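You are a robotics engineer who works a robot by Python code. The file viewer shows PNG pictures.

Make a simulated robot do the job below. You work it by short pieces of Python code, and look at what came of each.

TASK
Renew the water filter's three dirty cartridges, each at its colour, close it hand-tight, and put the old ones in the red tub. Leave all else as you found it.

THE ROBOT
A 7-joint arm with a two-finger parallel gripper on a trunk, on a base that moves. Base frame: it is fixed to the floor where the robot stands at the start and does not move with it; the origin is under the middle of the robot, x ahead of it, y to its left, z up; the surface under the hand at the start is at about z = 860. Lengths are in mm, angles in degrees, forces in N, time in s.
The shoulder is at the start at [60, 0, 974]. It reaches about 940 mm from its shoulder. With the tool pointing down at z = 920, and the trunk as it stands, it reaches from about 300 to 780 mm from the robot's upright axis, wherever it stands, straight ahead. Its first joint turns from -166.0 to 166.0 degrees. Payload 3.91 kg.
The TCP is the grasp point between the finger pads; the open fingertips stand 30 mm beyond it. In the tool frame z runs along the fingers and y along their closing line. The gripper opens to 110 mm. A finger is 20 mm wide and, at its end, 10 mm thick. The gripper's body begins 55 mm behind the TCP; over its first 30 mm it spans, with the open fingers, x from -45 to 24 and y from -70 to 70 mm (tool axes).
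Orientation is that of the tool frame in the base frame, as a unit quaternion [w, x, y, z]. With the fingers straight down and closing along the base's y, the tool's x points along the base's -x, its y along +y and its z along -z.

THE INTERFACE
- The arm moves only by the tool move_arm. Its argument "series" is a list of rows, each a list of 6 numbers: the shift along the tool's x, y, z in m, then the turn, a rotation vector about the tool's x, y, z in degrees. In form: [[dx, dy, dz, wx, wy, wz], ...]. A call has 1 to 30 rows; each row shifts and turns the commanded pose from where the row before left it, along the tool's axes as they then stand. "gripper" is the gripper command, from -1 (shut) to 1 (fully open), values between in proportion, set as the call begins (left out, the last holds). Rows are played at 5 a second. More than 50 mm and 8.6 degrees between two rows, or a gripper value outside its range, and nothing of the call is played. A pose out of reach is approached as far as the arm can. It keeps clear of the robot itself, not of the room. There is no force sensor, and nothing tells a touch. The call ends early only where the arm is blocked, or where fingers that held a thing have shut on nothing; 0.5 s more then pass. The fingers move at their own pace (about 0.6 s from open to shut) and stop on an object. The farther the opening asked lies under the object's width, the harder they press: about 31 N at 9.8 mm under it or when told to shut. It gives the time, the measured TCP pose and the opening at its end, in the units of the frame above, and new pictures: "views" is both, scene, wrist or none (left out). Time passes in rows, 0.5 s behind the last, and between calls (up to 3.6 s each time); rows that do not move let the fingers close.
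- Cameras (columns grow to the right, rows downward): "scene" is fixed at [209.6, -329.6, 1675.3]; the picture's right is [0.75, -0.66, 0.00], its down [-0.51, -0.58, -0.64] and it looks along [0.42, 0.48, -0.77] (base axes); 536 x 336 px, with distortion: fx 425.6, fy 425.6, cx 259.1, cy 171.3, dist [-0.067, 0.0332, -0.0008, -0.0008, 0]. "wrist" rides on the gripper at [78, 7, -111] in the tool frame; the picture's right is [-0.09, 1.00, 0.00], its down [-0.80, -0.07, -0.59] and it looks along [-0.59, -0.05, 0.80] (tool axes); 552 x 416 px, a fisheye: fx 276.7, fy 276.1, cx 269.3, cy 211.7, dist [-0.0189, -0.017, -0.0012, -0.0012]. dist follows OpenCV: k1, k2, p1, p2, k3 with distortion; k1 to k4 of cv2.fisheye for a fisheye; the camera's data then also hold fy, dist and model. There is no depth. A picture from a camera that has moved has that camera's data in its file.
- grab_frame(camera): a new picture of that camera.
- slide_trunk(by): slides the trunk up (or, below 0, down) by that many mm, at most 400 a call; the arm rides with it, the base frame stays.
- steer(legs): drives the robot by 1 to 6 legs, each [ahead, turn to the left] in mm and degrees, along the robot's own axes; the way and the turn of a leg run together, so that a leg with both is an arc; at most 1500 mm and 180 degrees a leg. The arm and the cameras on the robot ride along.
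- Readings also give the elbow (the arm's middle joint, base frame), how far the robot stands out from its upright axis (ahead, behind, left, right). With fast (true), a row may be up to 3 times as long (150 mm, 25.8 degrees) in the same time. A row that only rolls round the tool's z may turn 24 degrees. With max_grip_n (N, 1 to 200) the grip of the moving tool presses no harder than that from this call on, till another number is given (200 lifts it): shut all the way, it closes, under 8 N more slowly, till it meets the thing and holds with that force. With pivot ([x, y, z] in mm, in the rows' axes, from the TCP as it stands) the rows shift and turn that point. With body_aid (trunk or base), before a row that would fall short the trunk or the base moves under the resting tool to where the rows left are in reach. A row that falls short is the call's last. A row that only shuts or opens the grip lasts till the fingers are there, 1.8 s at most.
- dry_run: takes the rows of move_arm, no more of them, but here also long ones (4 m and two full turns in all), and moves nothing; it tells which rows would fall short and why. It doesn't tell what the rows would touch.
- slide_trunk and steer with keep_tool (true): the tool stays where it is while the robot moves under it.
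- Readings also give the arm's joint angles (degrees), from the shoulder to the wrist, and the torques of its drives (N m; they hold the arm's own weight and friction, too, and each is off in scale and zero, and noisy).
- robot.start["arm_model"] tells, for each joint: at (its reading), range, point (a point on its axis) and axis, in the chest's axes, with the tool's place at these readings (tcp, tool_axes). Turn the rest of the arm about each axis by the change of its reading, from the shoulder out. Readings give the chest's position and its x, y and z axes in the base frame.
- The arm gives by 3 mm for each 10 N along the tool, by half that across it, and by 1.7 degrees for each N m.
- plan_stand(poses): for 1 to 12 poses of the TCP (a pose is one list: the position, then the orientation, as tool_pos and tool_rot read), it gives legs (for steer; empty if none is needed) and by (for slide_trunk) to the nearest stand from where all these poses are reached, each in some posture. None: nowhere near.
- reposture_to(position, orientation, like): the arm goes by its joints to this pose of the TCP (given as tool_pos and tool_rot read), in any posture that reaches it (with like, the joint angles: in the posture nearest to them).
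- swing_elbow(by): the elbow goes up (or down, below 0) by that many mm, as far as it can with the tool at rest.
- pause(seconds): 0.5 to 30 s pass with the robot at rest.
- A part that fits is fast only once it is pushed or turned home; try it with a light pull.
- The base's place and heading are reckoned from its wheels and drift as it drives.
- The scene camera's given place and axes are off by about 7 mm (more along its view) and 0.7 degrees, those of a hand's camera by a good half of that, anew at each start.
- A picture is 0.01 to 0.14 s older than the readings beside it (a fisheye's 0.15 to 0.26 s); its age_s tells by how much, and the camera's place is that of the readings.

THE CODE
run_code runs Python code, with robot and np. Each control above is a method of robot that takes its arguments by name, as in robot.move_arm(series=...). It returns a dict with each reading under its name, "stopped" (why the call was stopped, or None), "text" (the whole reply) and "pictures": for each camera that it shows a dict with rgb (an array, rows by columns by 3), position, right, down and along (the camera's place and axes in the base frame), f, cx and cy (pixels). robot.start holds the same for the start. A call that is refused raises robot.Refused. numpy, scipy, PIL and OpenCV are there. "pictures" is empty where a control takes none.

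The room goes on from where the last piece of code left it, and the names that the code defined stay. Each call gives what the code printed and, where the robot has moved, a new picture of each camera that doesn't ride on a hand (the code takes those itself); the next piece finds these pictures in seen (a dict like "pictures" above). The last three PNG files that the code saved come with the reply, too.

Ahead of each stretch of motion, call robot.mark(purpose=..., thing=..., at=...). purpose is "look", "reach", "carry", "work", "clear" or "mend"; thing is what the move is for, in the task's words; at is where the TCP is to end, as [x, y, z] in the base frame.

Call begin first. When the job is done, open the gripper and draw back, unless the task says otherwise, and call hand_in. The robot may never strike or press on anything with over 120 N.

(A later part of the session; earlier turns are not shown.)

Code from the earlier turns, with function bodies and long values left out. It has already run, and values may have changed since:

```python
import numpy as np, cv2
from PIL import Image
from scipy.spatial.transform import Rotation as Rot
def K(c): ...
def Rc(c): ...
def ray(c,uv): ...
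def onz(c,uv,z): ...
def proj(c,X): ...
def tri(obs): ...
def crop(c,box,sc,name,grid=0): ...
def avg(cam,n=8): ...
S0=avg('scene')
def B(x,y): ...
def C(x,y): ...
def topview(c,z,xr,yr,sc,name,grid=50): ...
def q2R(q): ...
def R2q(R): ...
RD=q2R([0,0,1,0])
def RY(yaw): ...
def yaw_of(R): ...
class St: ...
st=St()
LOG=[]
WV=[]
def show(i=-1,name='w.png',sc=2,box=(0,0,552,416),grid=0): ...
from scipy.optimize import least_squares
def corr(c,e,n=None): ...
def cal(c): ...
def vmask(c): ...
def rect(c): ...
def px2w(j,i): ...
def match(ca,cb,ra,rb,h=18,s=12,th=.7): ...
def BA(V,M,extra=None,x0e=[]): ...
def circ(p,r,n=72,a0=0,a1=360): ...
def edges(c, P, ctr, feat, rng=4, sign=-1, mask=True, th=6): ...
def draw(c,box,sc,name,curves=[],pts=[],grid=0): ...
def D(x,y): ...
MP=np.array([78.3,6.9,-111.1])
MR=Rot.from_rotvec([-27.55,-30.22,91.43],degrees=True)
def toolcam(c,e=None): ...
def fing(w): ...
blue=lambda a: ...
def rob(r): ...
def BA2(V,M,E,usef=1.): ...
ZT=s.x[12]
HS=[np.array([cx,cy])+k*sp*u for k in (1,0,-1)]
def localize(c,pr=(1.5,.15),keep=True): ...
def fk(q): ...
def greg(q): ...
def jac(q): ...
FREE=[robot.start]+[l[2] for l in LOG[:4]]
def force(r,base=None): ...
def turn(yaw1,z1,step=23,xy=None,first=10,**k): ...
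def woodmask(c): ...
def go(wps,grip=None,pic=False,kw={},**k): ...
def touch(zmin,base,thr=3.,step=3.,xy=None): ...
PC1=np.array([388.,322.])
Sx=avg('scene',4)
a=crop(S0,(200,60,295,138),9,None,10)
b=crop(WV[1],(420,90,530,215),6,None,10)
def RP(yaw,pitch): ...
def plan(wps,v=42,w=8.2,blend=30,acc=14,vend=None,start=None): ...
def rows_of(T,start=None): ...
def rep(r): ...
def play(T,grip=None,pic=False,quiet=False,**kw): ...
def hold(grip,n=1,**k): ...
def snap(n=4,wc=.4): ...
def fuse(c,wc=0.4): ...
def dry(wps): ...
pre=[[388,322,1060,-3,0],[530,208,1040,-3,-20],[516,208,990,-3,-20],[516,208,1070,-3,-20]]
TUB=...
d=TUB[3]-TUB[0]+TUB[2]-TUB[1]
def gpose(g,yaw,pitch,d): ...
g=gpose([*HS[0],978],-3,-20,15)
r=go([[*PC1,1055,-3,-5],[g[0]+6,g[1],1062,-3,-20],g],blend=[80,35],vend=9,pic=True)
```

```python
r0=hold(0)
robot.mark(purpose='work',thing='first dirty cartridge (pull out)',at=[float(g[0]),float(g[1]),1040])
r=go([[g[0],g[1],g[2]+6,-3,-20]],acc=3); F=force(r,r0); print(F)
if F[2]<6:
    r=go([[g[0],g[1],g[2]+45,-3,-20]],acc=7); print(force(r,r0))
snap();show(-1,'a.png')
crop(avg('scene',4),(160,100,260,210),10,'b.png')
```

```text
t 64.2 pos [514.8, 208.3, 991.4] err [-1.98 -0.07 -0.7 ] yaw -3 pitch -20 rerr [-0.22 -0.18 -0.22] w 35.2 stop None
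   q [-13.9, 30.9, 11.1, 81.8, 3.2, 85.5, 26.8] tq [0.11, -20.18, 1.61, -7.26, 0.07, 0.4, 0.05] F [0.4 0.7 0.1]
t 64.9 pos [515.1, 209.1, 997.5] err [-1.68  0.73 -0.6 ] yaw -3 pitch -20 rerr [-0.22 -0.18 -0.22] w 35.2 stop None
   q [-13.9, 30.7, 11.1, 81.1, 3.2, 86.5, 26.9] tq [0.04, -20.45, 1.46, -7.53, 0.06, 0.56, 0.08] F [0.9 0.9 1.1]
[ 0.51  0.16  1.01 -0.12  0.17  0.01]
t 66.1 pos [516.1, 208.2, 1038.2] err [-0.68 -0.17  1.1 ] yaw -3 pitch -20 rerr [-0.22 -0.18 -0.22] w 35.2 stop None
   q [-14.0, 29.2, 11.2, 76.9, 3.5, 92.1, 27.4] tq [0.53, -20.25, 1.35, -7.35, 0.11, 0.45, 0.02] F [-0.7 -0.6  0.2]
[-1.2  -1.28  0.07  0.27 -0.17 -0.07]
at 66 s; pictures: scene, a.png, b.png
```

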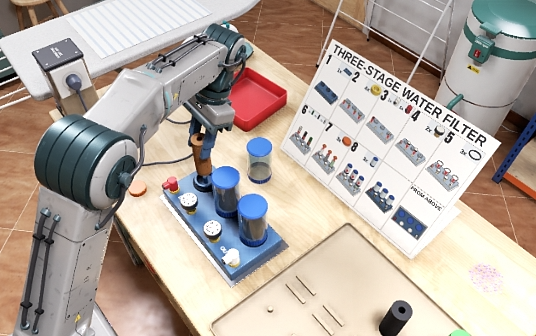

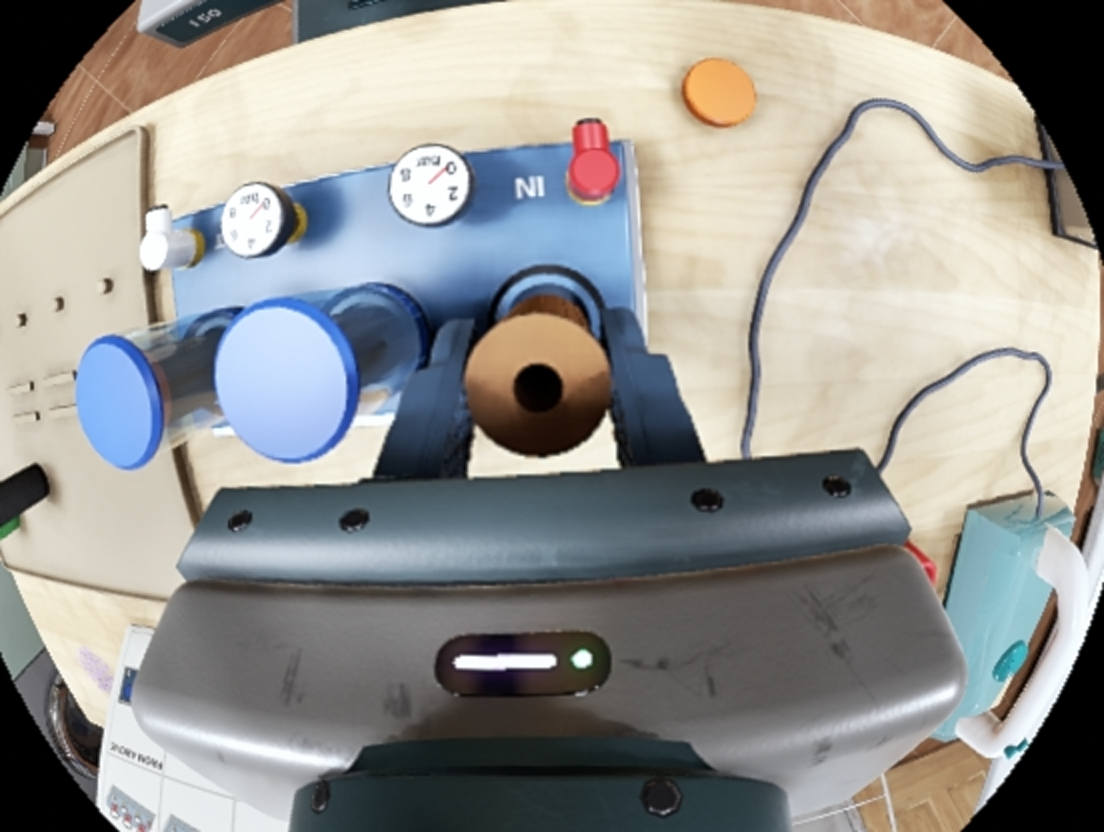

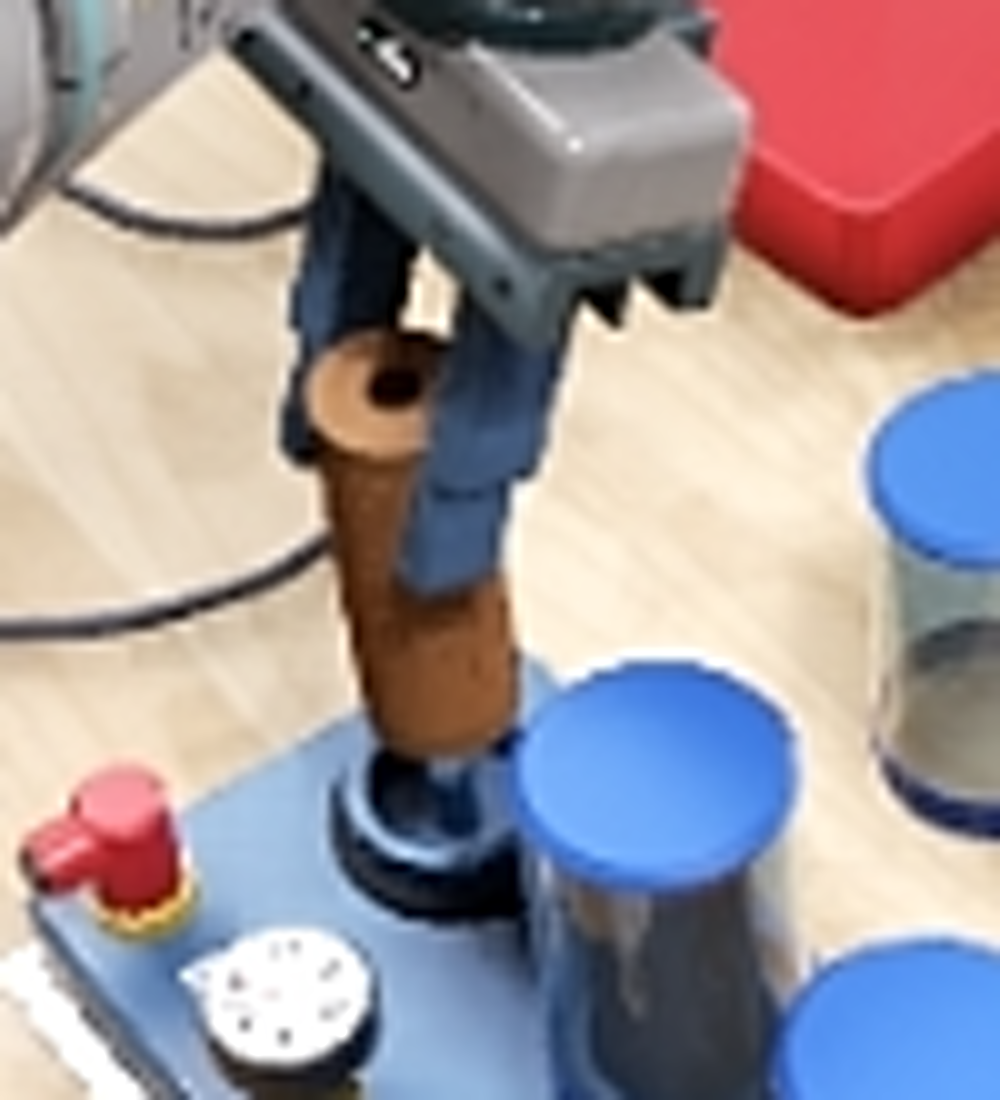

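```python
TC=TUB.mean(0)[:2]; tu=np.array([np.cos(np.radians(4.7)),np.sin(np.radians(4.7))]); tv=np.array([-tu[1],tu[0]])
def tubpose(off,z=916.,back=29): return gpose([*(TC-back*tu+off*tv),z],4.7,45,15)
tp=tubpose(38); print(tp)
wp=[[g[0]+5,g[1]+5,1075,-3,-17],[620,340,1050,3,18],[tp[0]-8,tp[1],1005,4.7,45],tp]
T=plan(wp,blend=[20,70,45],vend=8); print(len(T)); d=robot.dry_run(series=rows_of(T))['text']; print(d)
assert d.startswith('every')
robot.mark(purpose='carry',thing='first dirty cartridge to the red tub',at=[float(x) for x in tp[:3]])
r0=play(T)
snap();show(-1,'a.png')
Sx=avg('scene',4);crop(Sx,(160,40,310,210),7,'b.png')
```

```text
[np.float64(738.4896243156508), np.float64(415.66049150918815), np.float64(926.6066017177982), 4.7, 45]
14
every row is in reach
t 69.3 pos [739.7, 415.7, 924.8] err [ 1.21  0.04 -1.81] yaw 5 pitch 45 rerr [-0.08  0.03 -0.02] w 35.2 stop None
   q [-39.4, 54.4, -5.1, 57.3, -34.8, 34.1, 56.4] tq [0.02, -27.55, -0.55, -8.64, -0.54, -0.3, 0.06] F [-0.2  0.7  0.4]
at 69 s; pictures: scene, a.png, b.png
```

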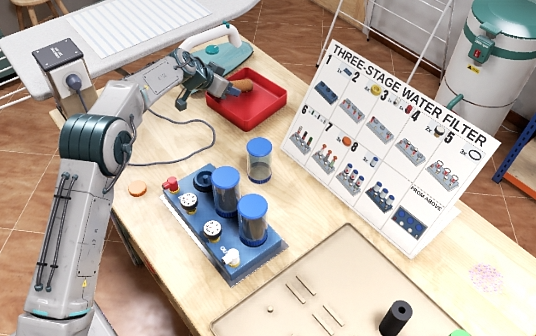

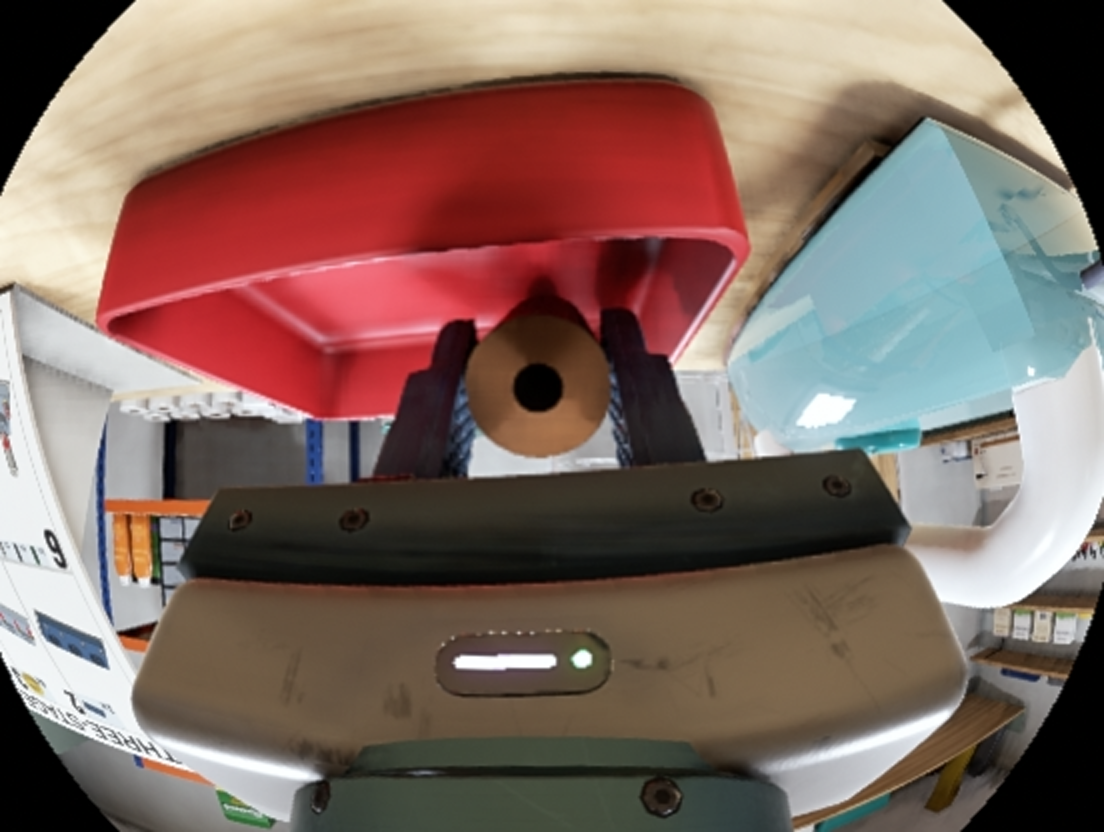

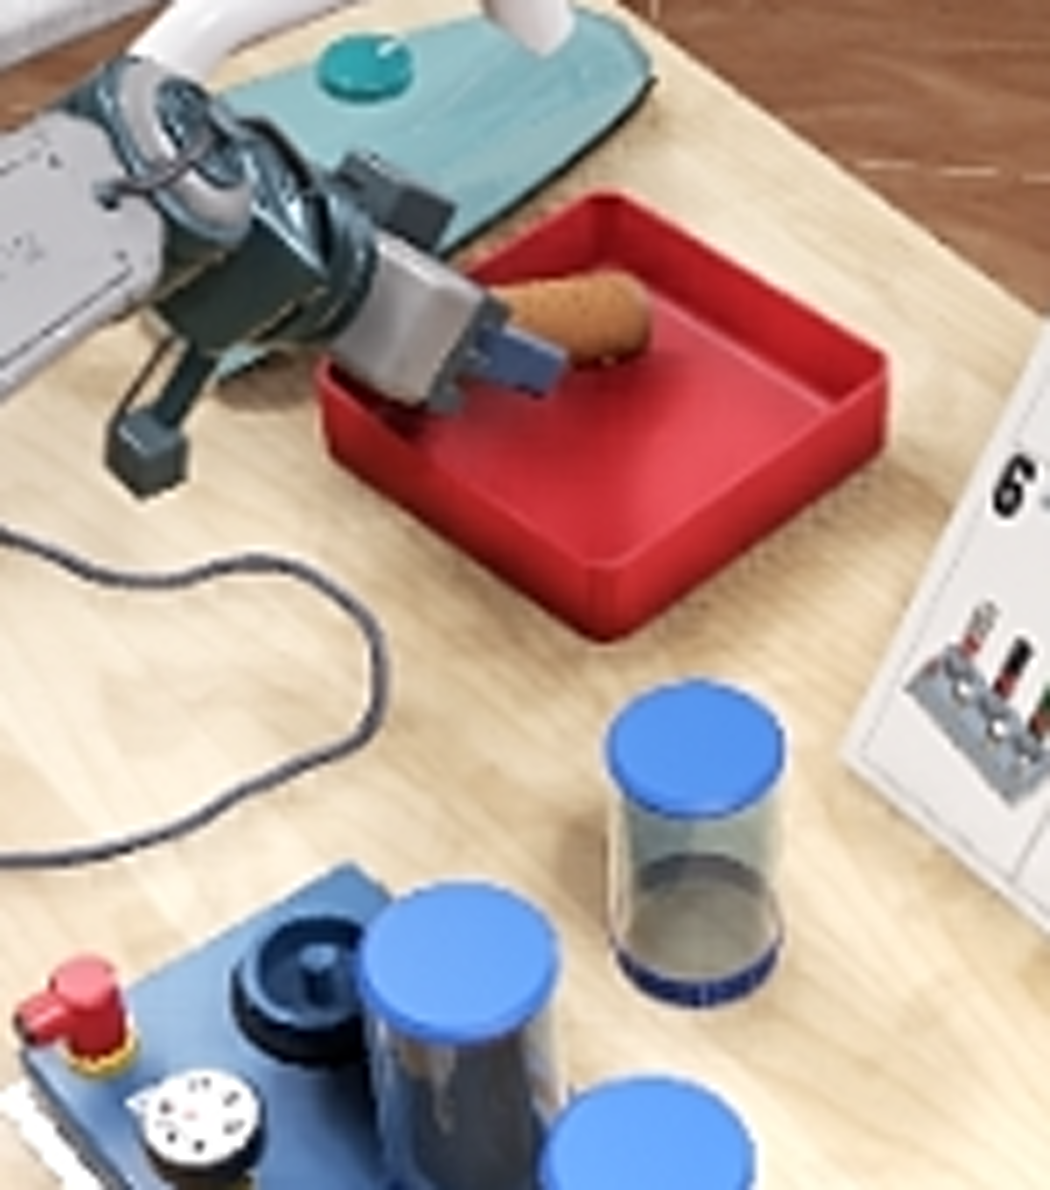

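```python
print(onz(cal(WV[7]),D(71,661),962), onz(cal(WV[16]),D(1073,604),962))
WH=onz(cal(WV[7]),D(71,661),962)[:2]
wp=[[tp[0]-45,tp[1]-4,1010,4.7,42],[560,250,1080,-3,15],[WH[0]+20,WH[1]+100,1070,-3,0],[WH[0],WH[1],1020,-3,0]]
T=plan(wp,blend=[50,120,60],v=48,vend=10); d=robot.dry_run(series=rows_of(T))['text']; print(len(T),d)
assert d.startswith('every') and np.linalg.norm(WH-[322,-350])<30
robot.mark(purpose='clear',thing='first dirty cartridge',at=[float(x) for x in wp[0][:3]])
hold(46)
robot.mark(purpose='reach',thing='new white cartridge',at=[float(WH[0]),float(WH[1]),960])
play(T[:5]) if False else None
r=play(T,grip=52,pic=True); FREE.append(r)
show(-1,'a.png')
Sx=avg('scene',4);crop(Sx,(160,40,310,210),7,'b.png')
```

```text
[ 328.47 -336.04  962.  ] [ 324.62 -348.5   962.  ]
23 every row is in reach
t 69.9 pos [739.6, 415.9, 924.6] err [ 1.11  0.24 -2.01] yaw 5 pitch 45 rerr [-0.08  0.03 -0.02] w 46.3 stop None
   q [-39.4, 54.5, -5.1, 57.2, -34.8, 34.2, 56.4] tq [0.15, -27.16, -0.56, -8.08, -0.53, -0.38, 0.09] F [-2.  -0.9 -0.7]
t 74.9 pos [327.4, -337.3, 1018.7] err [-1.07 -1.26 -1.3 ] yaw -3 pitch 0 rerr [ 0.22 -0.24 -0.32] w 52.6 stop None
   q [22.4, 10.8, -33.3, 106.8, 6.8, 64.3, -55.1] tq [-0.24, -12.83, -0.61, -7.28, -0.23, 0.06, 0.1] F [ 0.3  0.8 -0.1]
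at 75 s; pictures: scene, a.png, b.png
```

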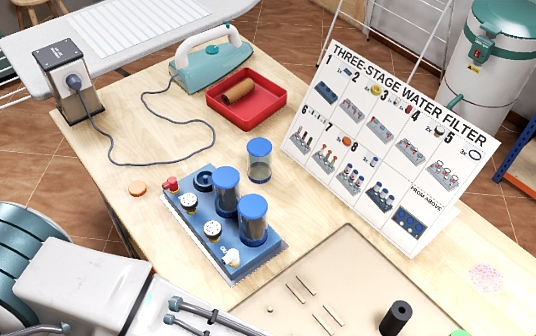

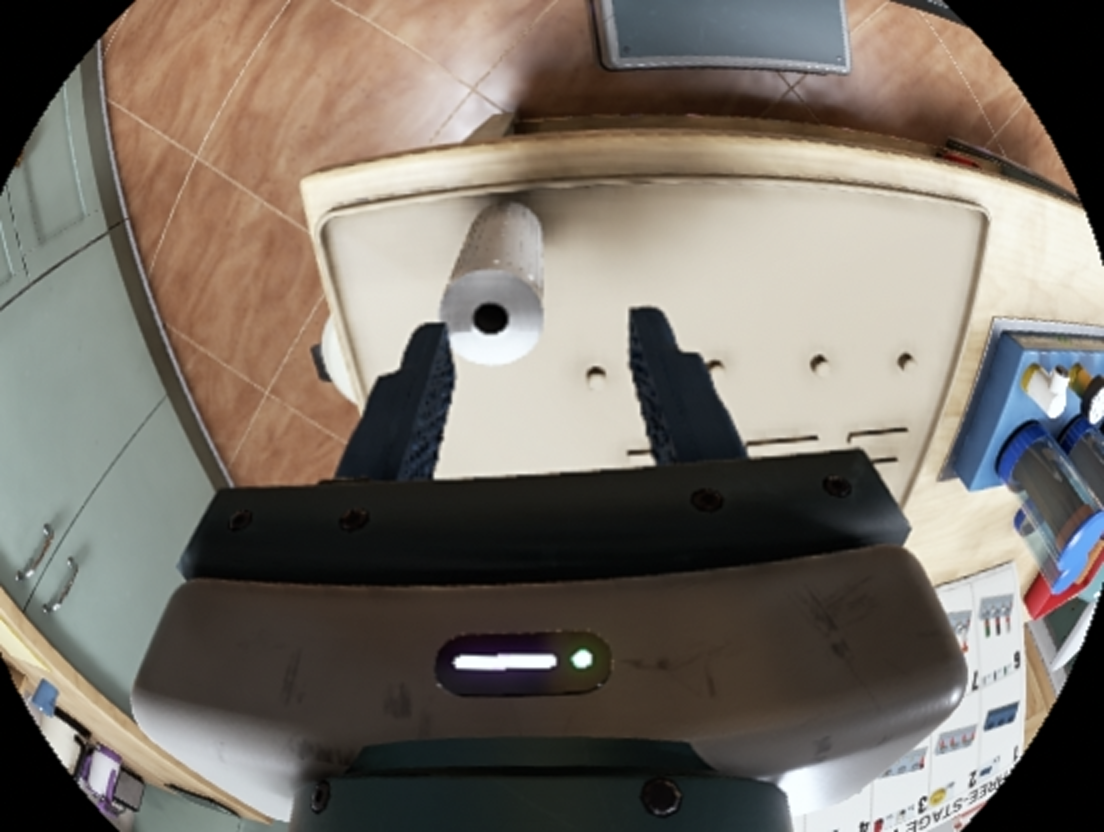

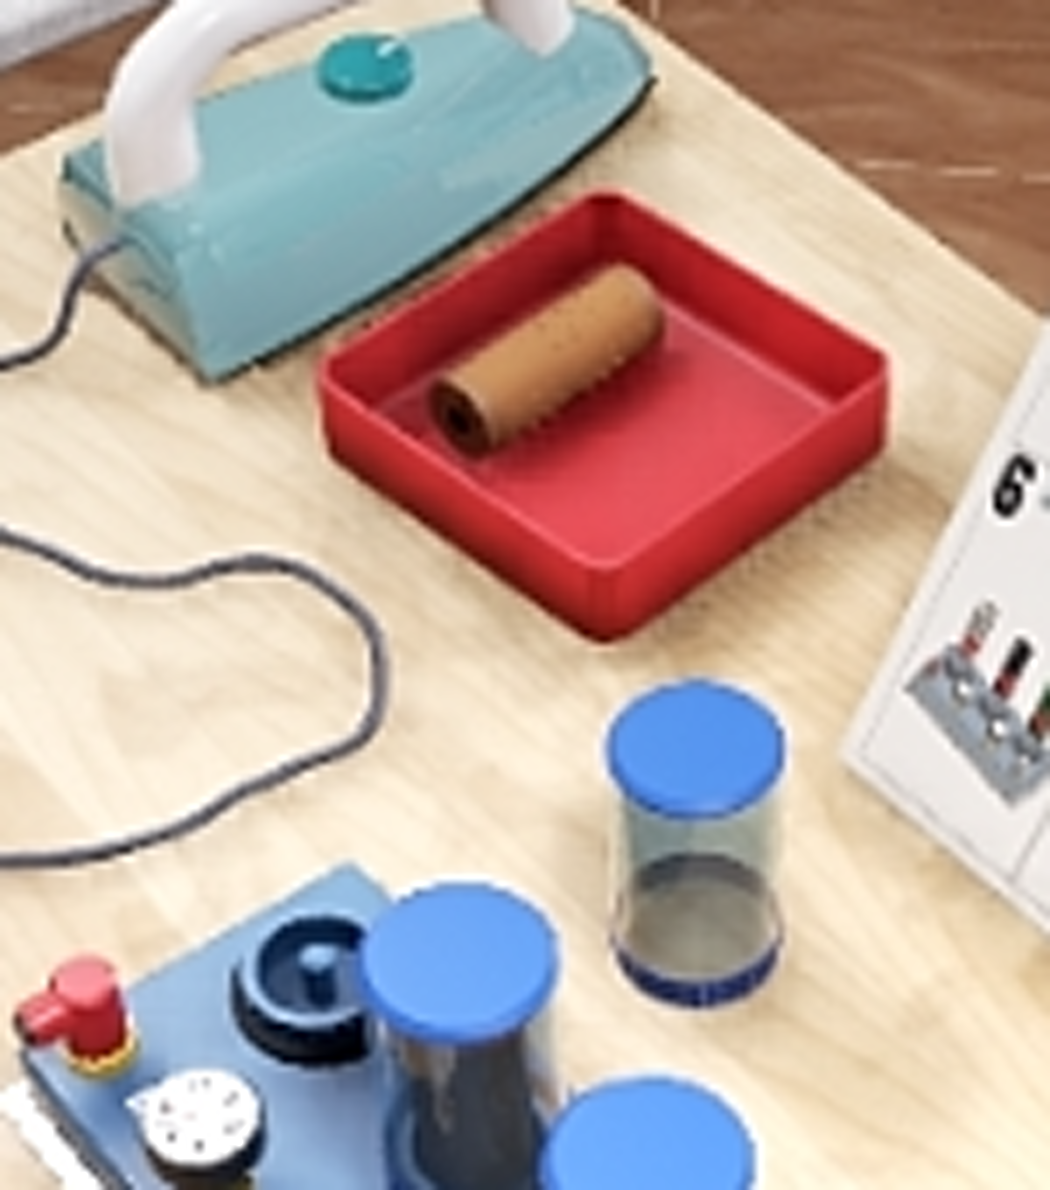

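```python
gray=lambda a:a.mean(-1)
def fitcirc(c,p0,rs,feat=gray,freez=False,rng=3,arcs=None,th=6,sign=0,freer=False):
    p=np.array(p0,float); cc=cal(c); dr=0
    for it,rg in enumerate((rng,2,1.5)):
        Es=[edges(c,circ(p,r+dr,48,*(arcs[i] if arcs else (0,360))),p,feat,rng=rg,sign=sign,th=th) for i,r in enumerate(rs)]
        def f(x):
            z=x[2] if freez else p0[2]; d=x[3] if freer else 0
            return np.concatenate([rob((np.linalg.norm(onz(cc,e,z)[:,:2]-x[:2],axis=1)-r-d)/.25) for e,r in zip(Es,rs) if len(e)]+[[(x[2]-p0[2])/20,x[3]/5]])
        s=least_squares(f,np.r_[p,dr]); p=s.x[:3]; dr=s.x[3]
    print('fit',p,'dr %.2f'%dr,'n',[len(e) for e in Es],'rms %.2f'%(np.sqrt(np.mean(s.fun**2))*.25))
    return p,Es
c=WV[-1]
p0=onz(cal(c),D(490,318),962.5); print(p0)
p,Es=fitcirc(c,p0,[18,6],freez=True); p,Es=fitcirc(c,p0,[18,6])
draw(c,(200,85,300,200),9,'a.png',[circ(p,18),circ(p-[0,0,100],18)],Es)
WH=p[:2]
# old cartridge and socket, as a check of the method
ci=[i for i,k in enumerate(WV) if k.get('cpitch')==-20][0]
fitcirc(WV[ci],[*HS[0],993],[18,6],freez=True); fitcirc(WV[ci],[*HS[0],993],[18,6],freer=True)
draw(Sx,(188,165,222,197),24,'b.png',[circ([*HS[0],z],r) for z,r in ((908,24),(908,20),(914,5),(894,5.5))])
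```

```text
[ 329.01 -353.39  962.5 ]
fit [ 328.95 -353.03  963.52] dr 0.00 n [43, 48] rms 0.18
fit [ 329.43 -353.18  962.5 ] dr 0.00 n [41, 48] rms 0.18
fit [511.72 209.14 994.43] dr 0.00 n [41, 48] rms 0.13
fit [512.02 209.05 993.  ] dr 0.14 n [41, 48] rms 0.12
at 75 s; pictures: a.png, b.png
```

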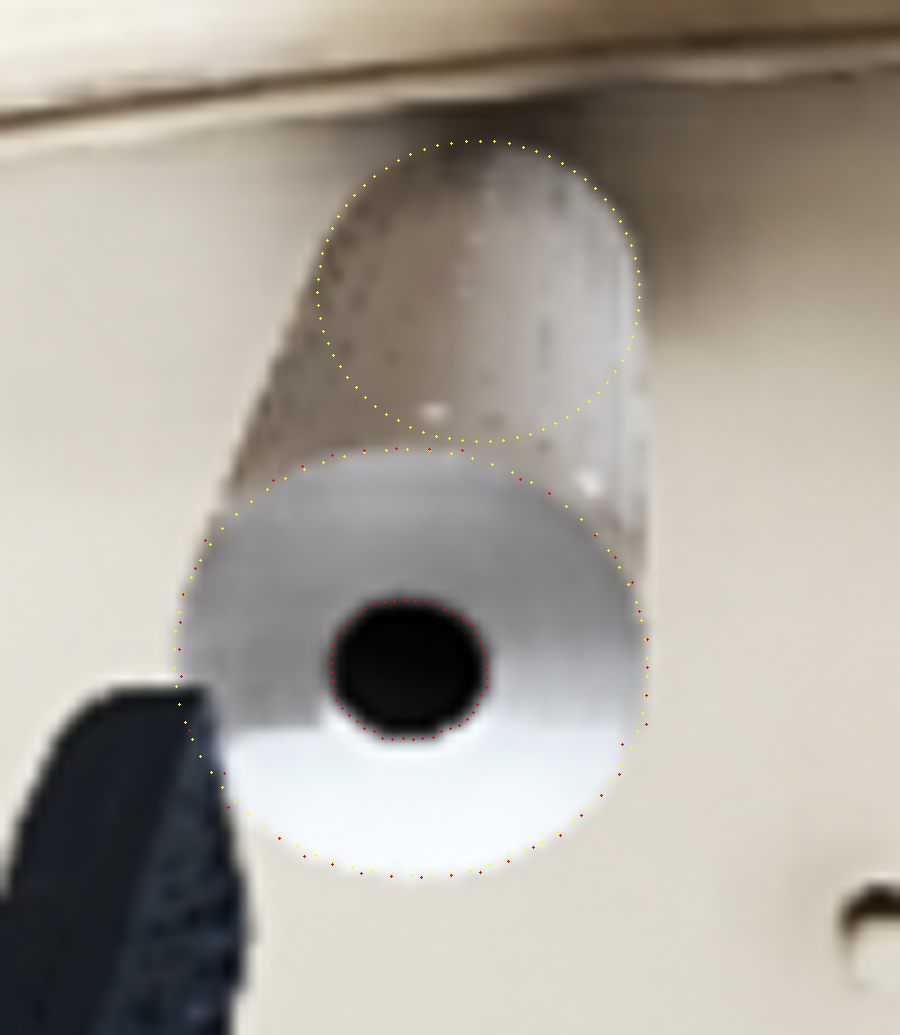

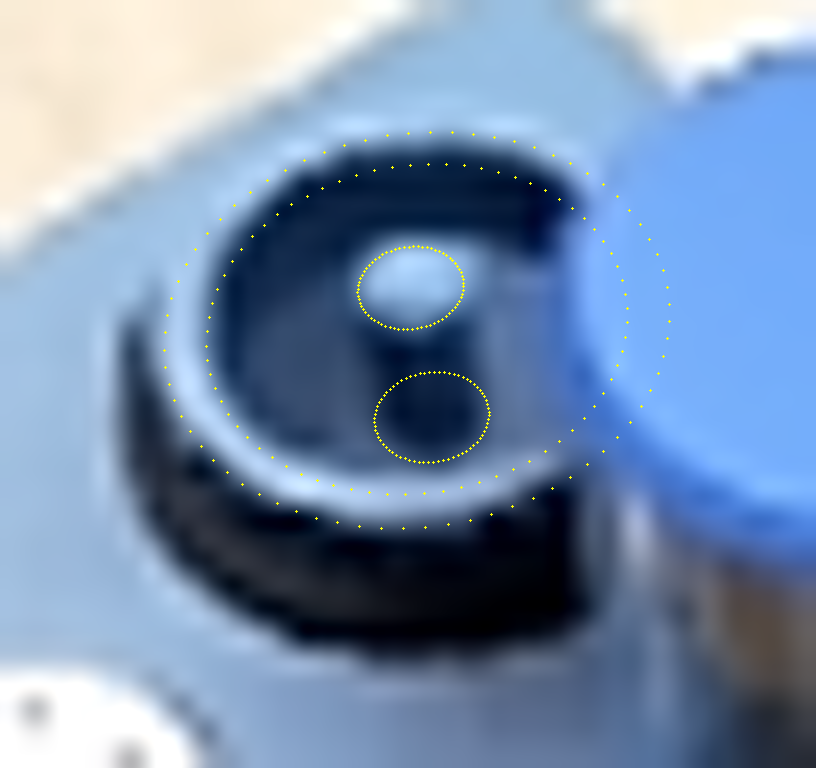

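```python
WH=np.array([329.6,-352.5])
robot.mark(purpose='reach',thing='new white cartridge',at=[329.6,-352.5,958])
go([[*WH,1003,-3],[*WH,958,-3]],blend=10,acc=8,v=25)
r0=hold(0,pic=True)
def inhand(c,z,rs,**k):
    # circle in the tool frame, seen by the calibrated hand camera
    return fitcirc(toolcam(c),[0,0,z],rs,**k)
p,Es=inhand(WV[-1],-5,[18,6],freez=True,rng=5,arcs=[(-130,130),(0,360)])
draw(toolcam(WV[-1]),(200,90,340,250),7,'a.png',[circ(p,18),circ(p+[0,0,100],18)],Es)
```

```text
t 76.8 pos [327.2, -352.4, 957.6] err [-2.4  0.1 -0.4] yaw -3 pitch 0 rerr [ 0.11 -0.23 -0.32] w 52.6 stop None
   q [25.6, 16.9, -32.3, 110.1, 11.1, 56.0, -59.9] tq [0.73, -13.8, -1.11, -6.77, -0.08, 0.05, 0.02] F [ 0.5 -2.4 -1.3]
t 77.4 pos [326.7, -352.1, 957.4] err [-2.9  0.4 -0.6] yaw -3 pitch 0 rerr [ 0.22 -0.24 -0.32] w 35.3 stop None
   q [25.6, 16.9, -32.3, 110.2, 11.1, 55.9, -59.9] tq [0.67, -13.52, -0.77, -7.27, -0.07, 0.14, 0.05] F [ 2.2 -3.9 -0.7]
fit [-0.75  0.33 -4.92] dr 0.00 n [36, 48] rms 0.16
at 77 s; pictures: scene, a.png
```

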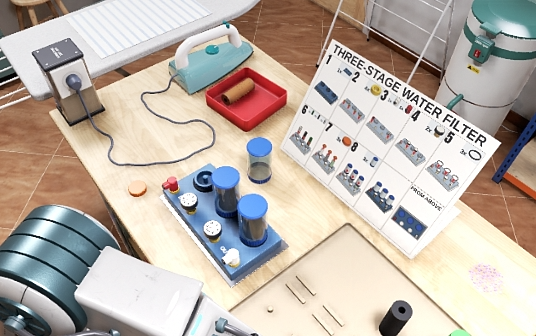

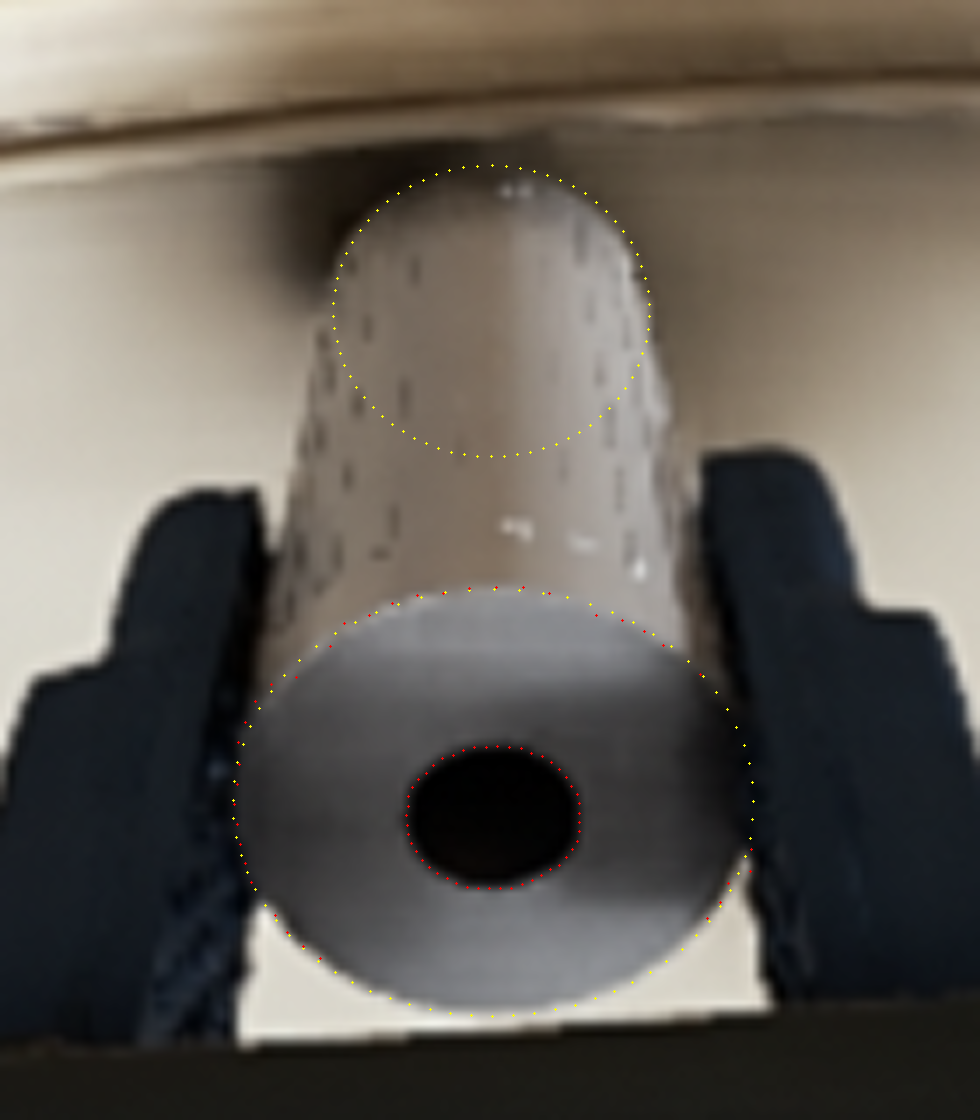

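```python
IH=p.copy()
def over(xy,ih,yaw=-3): return np.array(xy)-RY(yaw).apply([ih[0],ih[1],0])[:2]
xy=over(HS[0],IH)
robot.mark(purpose='carry',thing='new white cartridge',at=[*map(float,xy),989])
r0=go([[*WH,1060,-3],[395,215,1068,-3],[*xy,1062,-3],[*xy,1016,-3]],blend=[50,90,28],v=46,acc=12,vend=8,pic=True)
c=WV[-1]
p,Es=inhand(c,-5,[18,6],freez=True,rng=5,arcs=[(-130,130),(0,360)])
draw(c,(225,80,315,160),12,'a.png',[circ([*HS[0],z],r) for z,r in ((908,24),(908,20),(895,31))])
draw(toolcam(c),(225,80,315,160),12,'b.png',[circ(p+[0,0,100],18)])
```

```text
t 81.9 pos [509.7, 207.8, 1015.8] err [-1.19 -0.55 -0.2 ] yaw -3 pitch 0 rerr [ 0.11 -0.23 -0.32] w 35.3 stop None
   q [-13.6, 19.1, 14.3, 94.1, -5.0, 67.2, 32.2] tq [0.35, -16.6, 1.01, -7.94, -0.2, 0.1, -0.01] F [1.9 0.5 0.7]
fit [-1.34  0.17 -4.23] dr 0.00 n [42, 48] rms 0.17
at 82 s; pictures: scene, a.png, b.png
```

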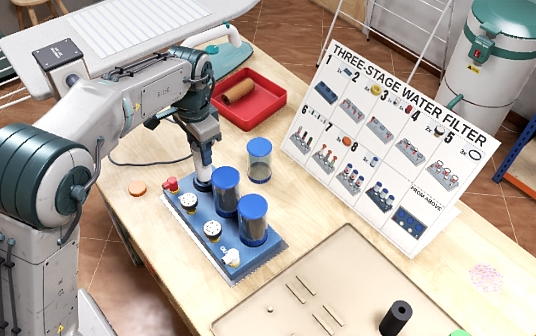

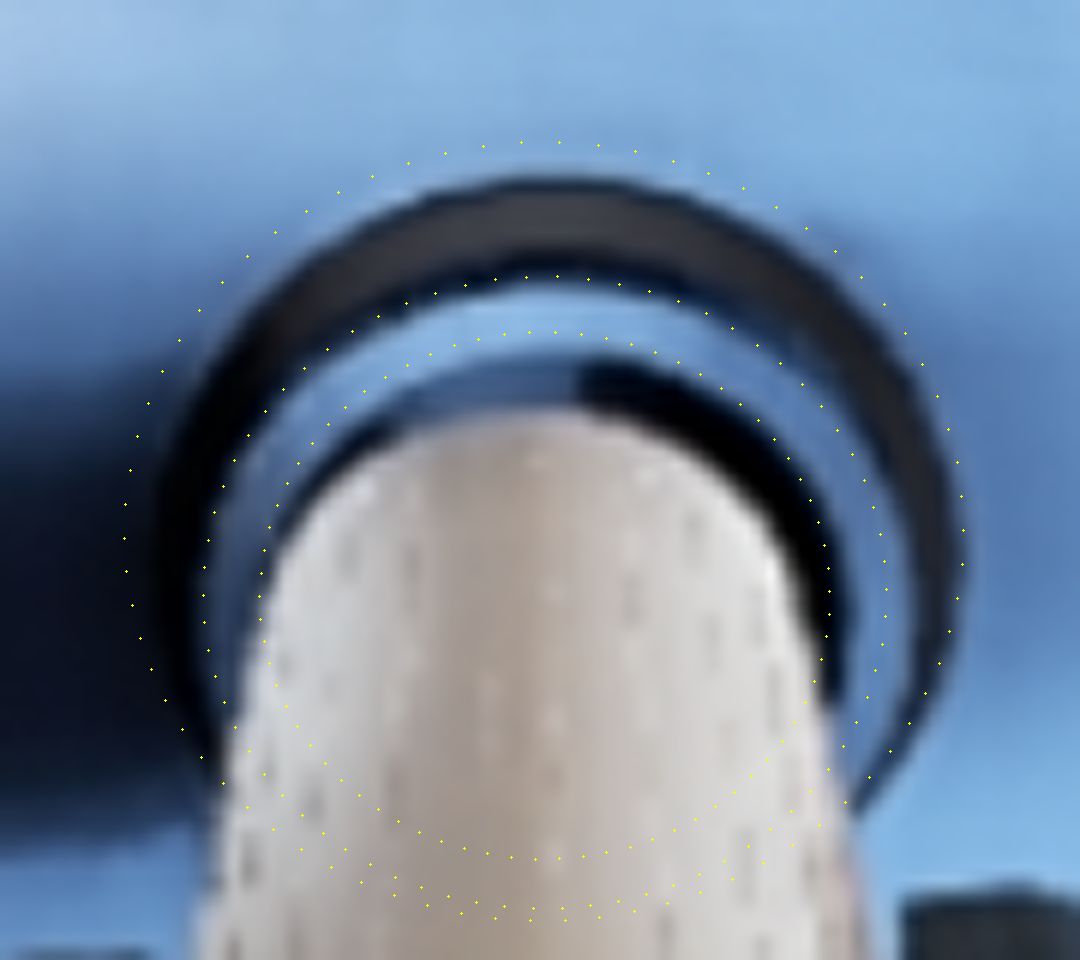

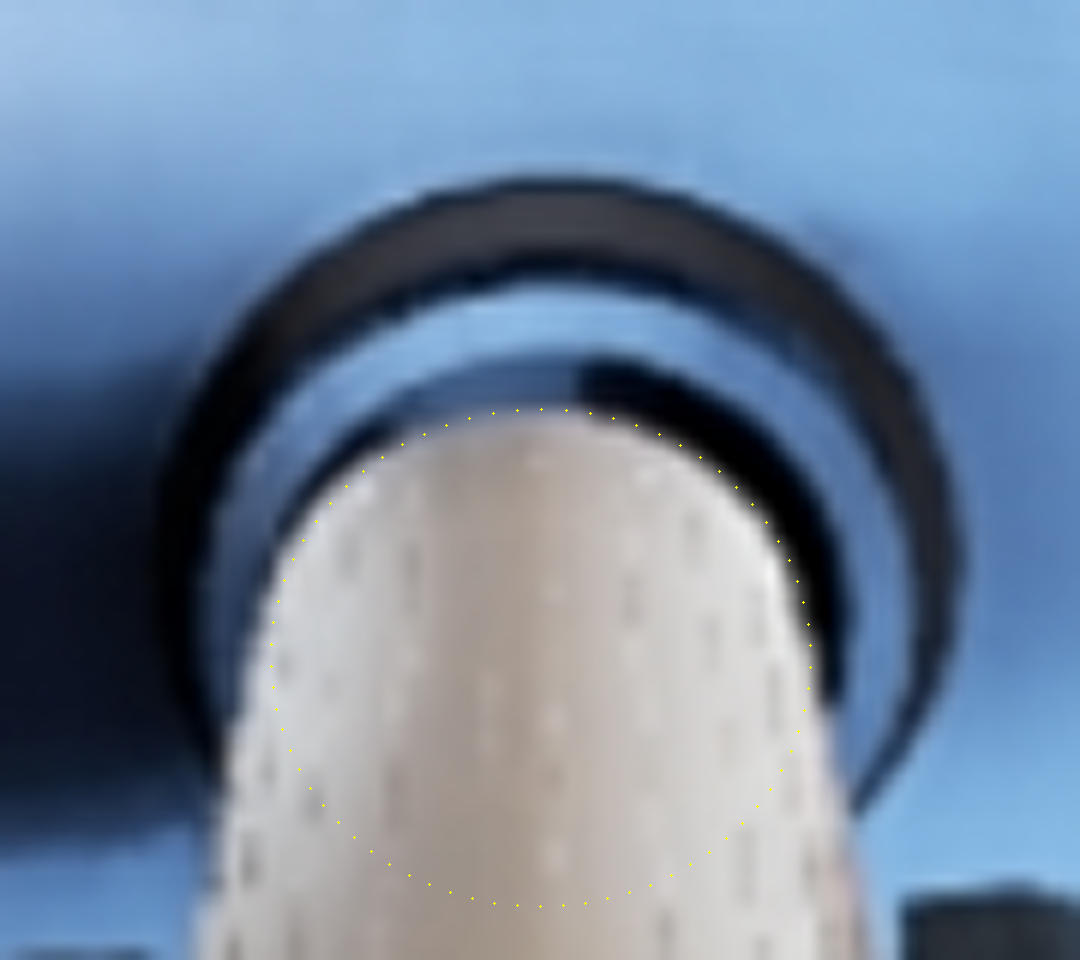

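```python
bch=lambda a:a[...,2]
icap=[i for i,k in enumerate(WV) if abs(k['cp'][2]-1045)<.1][0]
for nm,k,ar in (('cap view',WV[icap],(70,290)),('lean view',WV[ci],(95,265)),('now',c,(75,285))):
    print(nm)
    fitcirc(k,[*HS[0],908],[25],bch,arcs=[ar],sign=-1,freer=True,rng=2.5)
    fitcirc(k,[*HS[0],908],[19.5],bch,arcs=[(100,260) if nm!='lean view' else (120,240)],sign=1,freer=True,rng=2.5)
    fitcirc(k,[*HS[0],895],[29.5],bch,arcs=[ar],sign=1,freer=True,rng=2.5,th=4)
org=lambda a:a[...,0]-a[...,2]
print('cap'); fitcirc(WV[icap],[*HS[0],996],[21],org,arcs=[(-90,90)],sign=-1,freez=True)
print('bottom'); fitcirc(c,[*HS[0],c['fp'][2]-95],[18],lambda a:a[...,0],arcs=[(110,250)],sign=-1)
print('top'); fitcirc(c,[*HS[0],c['fp'][2]+5],[18,6]); print(c['fp'])
```

```text
cap view
fit [512.8  208.36 908.  ] dr 0.08 n [48] rms 0.16
fit [513.06 208.53 908.  ] dr 1.18 n [48] rms 0.14
fit [512.9  208.32 895.  ] dr 0.58 n [48] rms 0.22
lean view
fit [511.89 209.36 908.  ] dr 0.08 n [48] rms 0.13
fit [511.95 209.39 908.  ] dr 1.07 n [48] rms 0.11
fit [512.42 209.33 895.  ] dr 0.66 n [48] rms 0.11
now
fit [513.6  209.28 908.  ] dr 0.10 n [47] rms 0.14
fit [514.47 208.94 908.  ] dr 1.75 n [46] rms 0.17
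fit [513.45 209.34 895.  ] dr 0.44 n [48] rms 0.20
cap
fit [511.39 208.54 996.29] dr 0.00 n [48] rms 0.09
bottom
fit [511.32 207.83 921.42] dr 0.00 n [48] rms 0.12
top
fit [ 511.01  208.24 1021.42] dr 0.00 n [31, 48] rms 0.17
[ 510.19  208.07 1016.42]
at 82 s; pictures: none, as the robot has not moved
```

```python
xy=st.p[:2]+[1.3,1.4]
r=play([[*xy,1014.5,-3],[*xy,1011,-3],[*xy,1007,-3]]); F=force(r,r0); print(F)
if F[2]>-3:
    r=play([[*xy,1003,-3],[*xy,1000,-3]]); F=force(r,r0); print(F)
if F[2]>-3:
    r=play([[*xy,995,-3],[*xy,991,-3]]); F=force(r,r0); print(F)
if F[2]>-3:
    r,F=touch(983,r0,thr=6,step=3)
snap();show(-1,'a.png',6,(190,70,350,240))
```

```text
t 83.3 pos [510.7, 210.1, 1006.3] err [-1.49  0.35 -0.7 ] yaw -3 pitch 0 rerr [ 0.11 -0.23 -0.32] w 35.3 stop None
   q [-13.8, 19.8, 14.2, 94.8, -5.2, 65.8, 32.5] tq [0.02, -17.21, 1.2, -7.8, -0.12, 0.22, 0.04] F [0.6 0.6 1.2]
[-1.29  0.1   0.53 -0.03 -0.13 -0.05]
t 84.2 pos [511.0, 208.6, 1000.4] err [-1.19 -1.15  0.4 ] yaw -3 pitch 0 rerr [ 0.11 -0.23 -0.32] w 35.3 stop None
   q [-13.8, 20.2, 14.1, 95.3, -5.3, 64.9, 32.5] tq [0.59, -16.81, 1.23, -7.87, -0.09, 0.21, 0.0] F [2.2 0.5 1. ]
[ 0.26 -0.03  0.32  0.06  0.21 -0.01]
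t 85.0 pos [510.8, 209.6, 990.4] err [-1.39 -0.15 -0.6 ] yaw -3 pitch 0 rerr [ 0.11 -0.23 -0.32] w 35.3 stop None
   q [-13.8, 20.6, 14.1, 96.3, -5.5, 63.6, 32.6] tq [0.23, -17.24, 1.21, -7.74, -0.15, 0.04, 0.06] F [1.  0.5 0.7]
[-0.96  0.01  0.07  0.04 -0.24 -0.07]
t 85.5 pos [511.7, 209.6, 987.7] err [-0.49 -0.15 -0.3 ] yaw -3 pitch 0 rerr [ 0.22 -0.24 -0.32] w 35.3 stop None
   q [-13.9, 20.8, 14.0, 96.4, -5.5, 63.2, 32.6] tq [0.41, -16.12, 1.29, -6.48, -0.01, 0.01, 0.02] F [-0.6 -0.4 -2.4]
   F [-2.49 -0.93 -3.07  0.41 -0.49 -0.03]
t 85.9 pos [511.7, 209.5, 987.6] err [-0.49 -0.25  2.6 ] yaw -3 pitch 0 rerr [ 0.22 -0.24 -0.32] w 35.3 stop None
   q [-13.8, 20.8, 14.0, 96.4, -5.4, 63.1, 32.6] tq [0.25, -11.76, 1.17, -4.69, -0.02, -0.1, 0.01] F [ 2.9  1.6 -9.8]
   F [  1.     1.06 -10.42   0.06   0.12  -0.02]
at 86 s; pictures: scene, a.png
```

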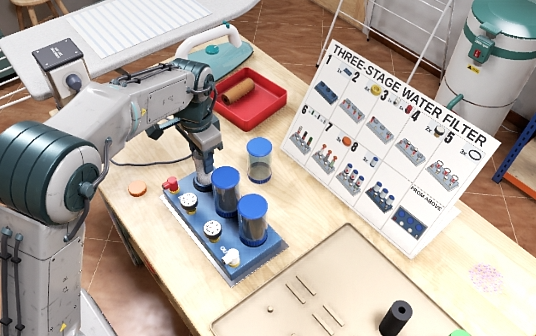

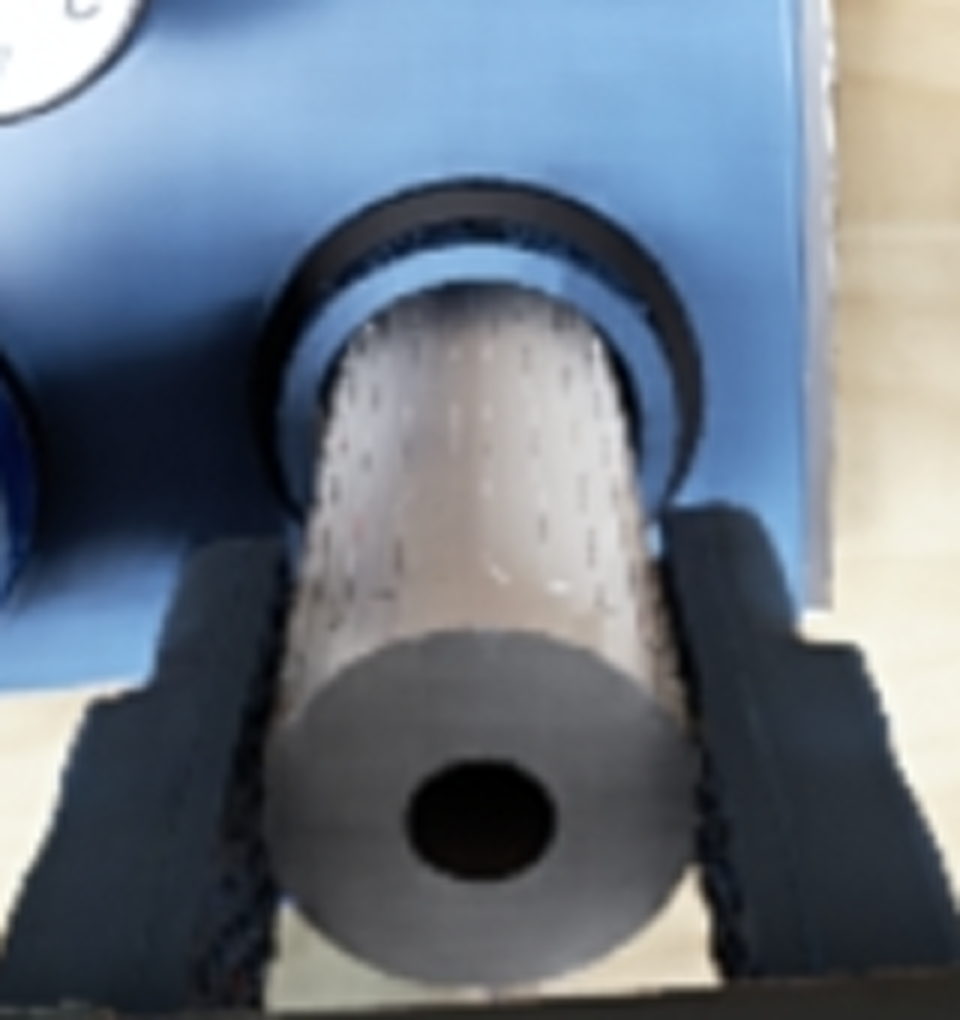

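```python
cA=WV[-1]
robot.mark(purpose='work',thing='new white cartridge (light pull to check)',at=[*map(float,xy),989.5])
r=play([[*xy,987.5,-3],[*xy,989.6,-3]],pic=True); print(force(r,r0),force(st.last,r0), st.last['tool_pos'])
cB=WV[-1]
def relz(cA,cB,xy,z=1005,r=26):
    # shift of the hand from how a neighbour's top moves in the picture
    B2=dict(cA); B2['rgb']=cB['rgb']
    pa,_=fitcirc(cA,[*xy,z],[r],gray,freez=True,th=3); pb,_=fitcirc(B2,pa,[r],gray,freez=True,th=3); return pa-pb
def flowshift(cA,cB):
    ga,gb=[cv2.cvtColor(k['rgb'],cv2.COLOR_RGB2GRAY) for k in (cA,cB)]
    gb=np.clip(gb.astype(float)*ga[:200].mean()/gb[:200].mean(),0,255).astype(np.uint8)
    m=cv2.erode(woodmask(cA),np.ones((3,3))); m[225:]=0
    P=cv2.goodFeaturesToTrack(ga,200,.002,6,mask=m); Q,ok,_=cv2.calcOpticalFlowPyrLK(ga,gb,P,None,winSize=(15,15))
    P=P[ok[:,0]>0,0];Q=Q[ok[:,0]>0,0]; ca=cal(cA); X=onz(ca,P,ZT)
    f=lambda d:rob(((proj(ca,X-d)-Q)/.15).ravel())
    return least_squares(f,np.zeros(3)).x
print(flowshift(cA,cB))
```

```text
t 86.5 pos [511.7, 209.6, 987.7] err [-0.49 -0.15 -1.9 ] yaw -3 pitch 0 rerr [ 0.22 -0.24 -0.32] w 35.3 stop None
   q [-13.9, 20.8, 14.0, 96.4, -5.5, 63.3, 32.6] tq [-0.25, -17.26, 1.16, -7.57, -0.18, 0.25, 0.1] F [0.6 1.1 0.9]
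[-1.29  0.59  0.27 -0.23 -0.16 -0.11] [-0.9   0.49 -0.65 -0.03 -0.14 -0.06] [511.8, 209.7, 987.7]
[-0.05 -0.13 -0.18]
at 87 s; pictures: scene
```

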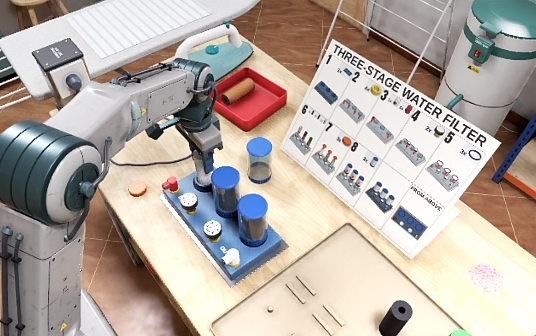

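```python
r=play([[*xy,991.2,-3]]); st.last=robot.pause(seconds=.5); cC=snap(); print(force(r,r0),force(st.last,r0), st.last['tool_pos'])
print(flowshift(cB,cC))
```

```text
t 87.5 pos [512.1, 209.6, 990.4] err [-0.09 -0.15 -0.8 ] yaw -3 pitch 0 rerr [ 0.11 -0.23 -0.32] w 35.3 stop None
   q [-13.9, 20.7, 14.0, 96.2, -5.5, 63.6, 32.6] tq [0.37, -17.59, 1.38, -7.75, -0.1, 0.16, 0.04] F [0.4 0.1 1.4]
[-1.53 -0.36  0.72  0.12 -0.22 -0.05] [-1.48 -0.11  0.04  0.06 -0.27 -0.07] [512.3, 209.6, 990.4]
[0.01 0.11 1.7 ]
at 88 s; pictures: scene
```

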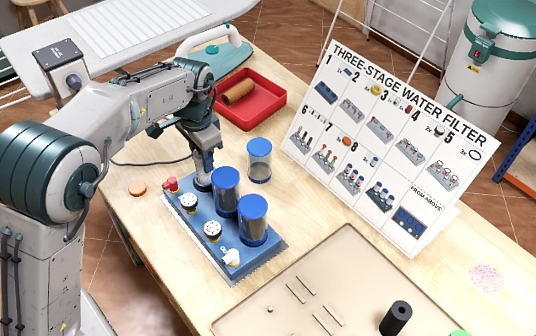

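```python
robot.mark(purpose='work',thing='new white cartridge (press home)',at=[*map(float,xy),987])
r=play([[*xy,z,-3] for z in (998,1008,1015,1015,1009,1002)]); F=force(r,r0); print(F)
assert F[2]>-3
r=play([[*xy,z,-3] for z in (996,991,987,983,979)],pic=True); print(force(r,r0)); cD=WV[-1]
print(flowshift(cB,cD))
p,Es=inhand(cB,-5,[18,6],rng=5,arcs=[(-130,130),(0,360)]);p,Es=inhand(cD,-5,[18,6],rng=5,arcs=[(-130,130),(0,360)])
```

```text
t 89.6 pos [511.4, 210.2, 1000.0] err [-0.79  0.45 -2.  ] yaw -3 pitch 0 rerr [ 0.11 -0.23 -0.32] w 35.3 stop None
   q [-13.9, 20.1, 14.0, 95.3, -5.2, 65.0, 32.5] tq [0.25, -17.27, 1.2, -7.67, -0.15, 0.05, 0.06] F [0.3 0.2 0.6]
[-1.67 -0.33 -0.06  0.11 -0.37 -0.07]
t 91.0 pos [511.1, 209.3, 988.6] err [-1.09 -0.45  9.6 ] yaw -3 pitch 0 rerr [ 0.22 -0.24 -0.32] w 35.3 stop None
   q [-14.0, 21.0, 13.9, 96.3, -5.4, 63.2, 32.6] tq [-0.37, -6.87, 0.67, -1.43, -0.19, 0.06, 0.08] F [  3.2   2.6 -19.5]
[  1.29   2.13 -20.15  -0.44   0.2   -0.09]
[-0.17 -0.06  0.  ]
fit [-0.83  0.2  -5.  ] dr 0.00 n [43, 48] rms 0.19
fit [-0.85  0.18 -5.  ] dr 0.00 n [45, 48] rms 0.19
at 92 s; pictures: scene
```

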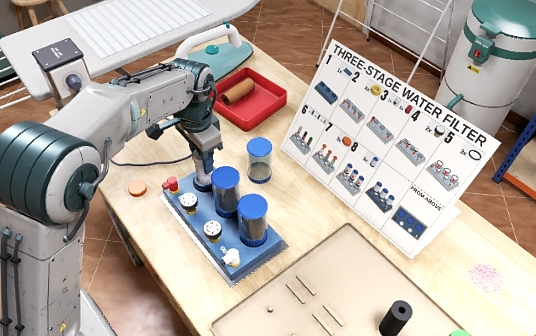

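```python
robot.mark(purpose='work',thing='new white cartridge (light pull to check)',at=[*map(float,xy),990])
r=play([[*xy,z,-3] for z in (984,988.5,990.8)],pic=True); print(force(r,r0),force(st.last,r0)); print(flowshift(cD,WV[-1]))
```

```text
t 92.4 pos [511.0, 209.5, 990.3] err [-1.19 -0.25 -0.5 ] yaw -3 pitch 0 rerr [-0.11  0.   -0.21] w 35.3 stop None
   q [-14.1, 20.8, 13.8, 96.0, -5.5, 63.9, 32.7] tq [0.1, -17.47, 1.33, -7.69, -0.12, 0.2, 0.05] F [0.5 0.6 1.2]
[-1.39  0.09  0.53 -0.01 -0.17 -0.06] [-2.12 -0.5  -0.18  0.13 -0.4  -0.06]
[-0.13 -0.11  0.68]
at 93 s; pictures: scene
```

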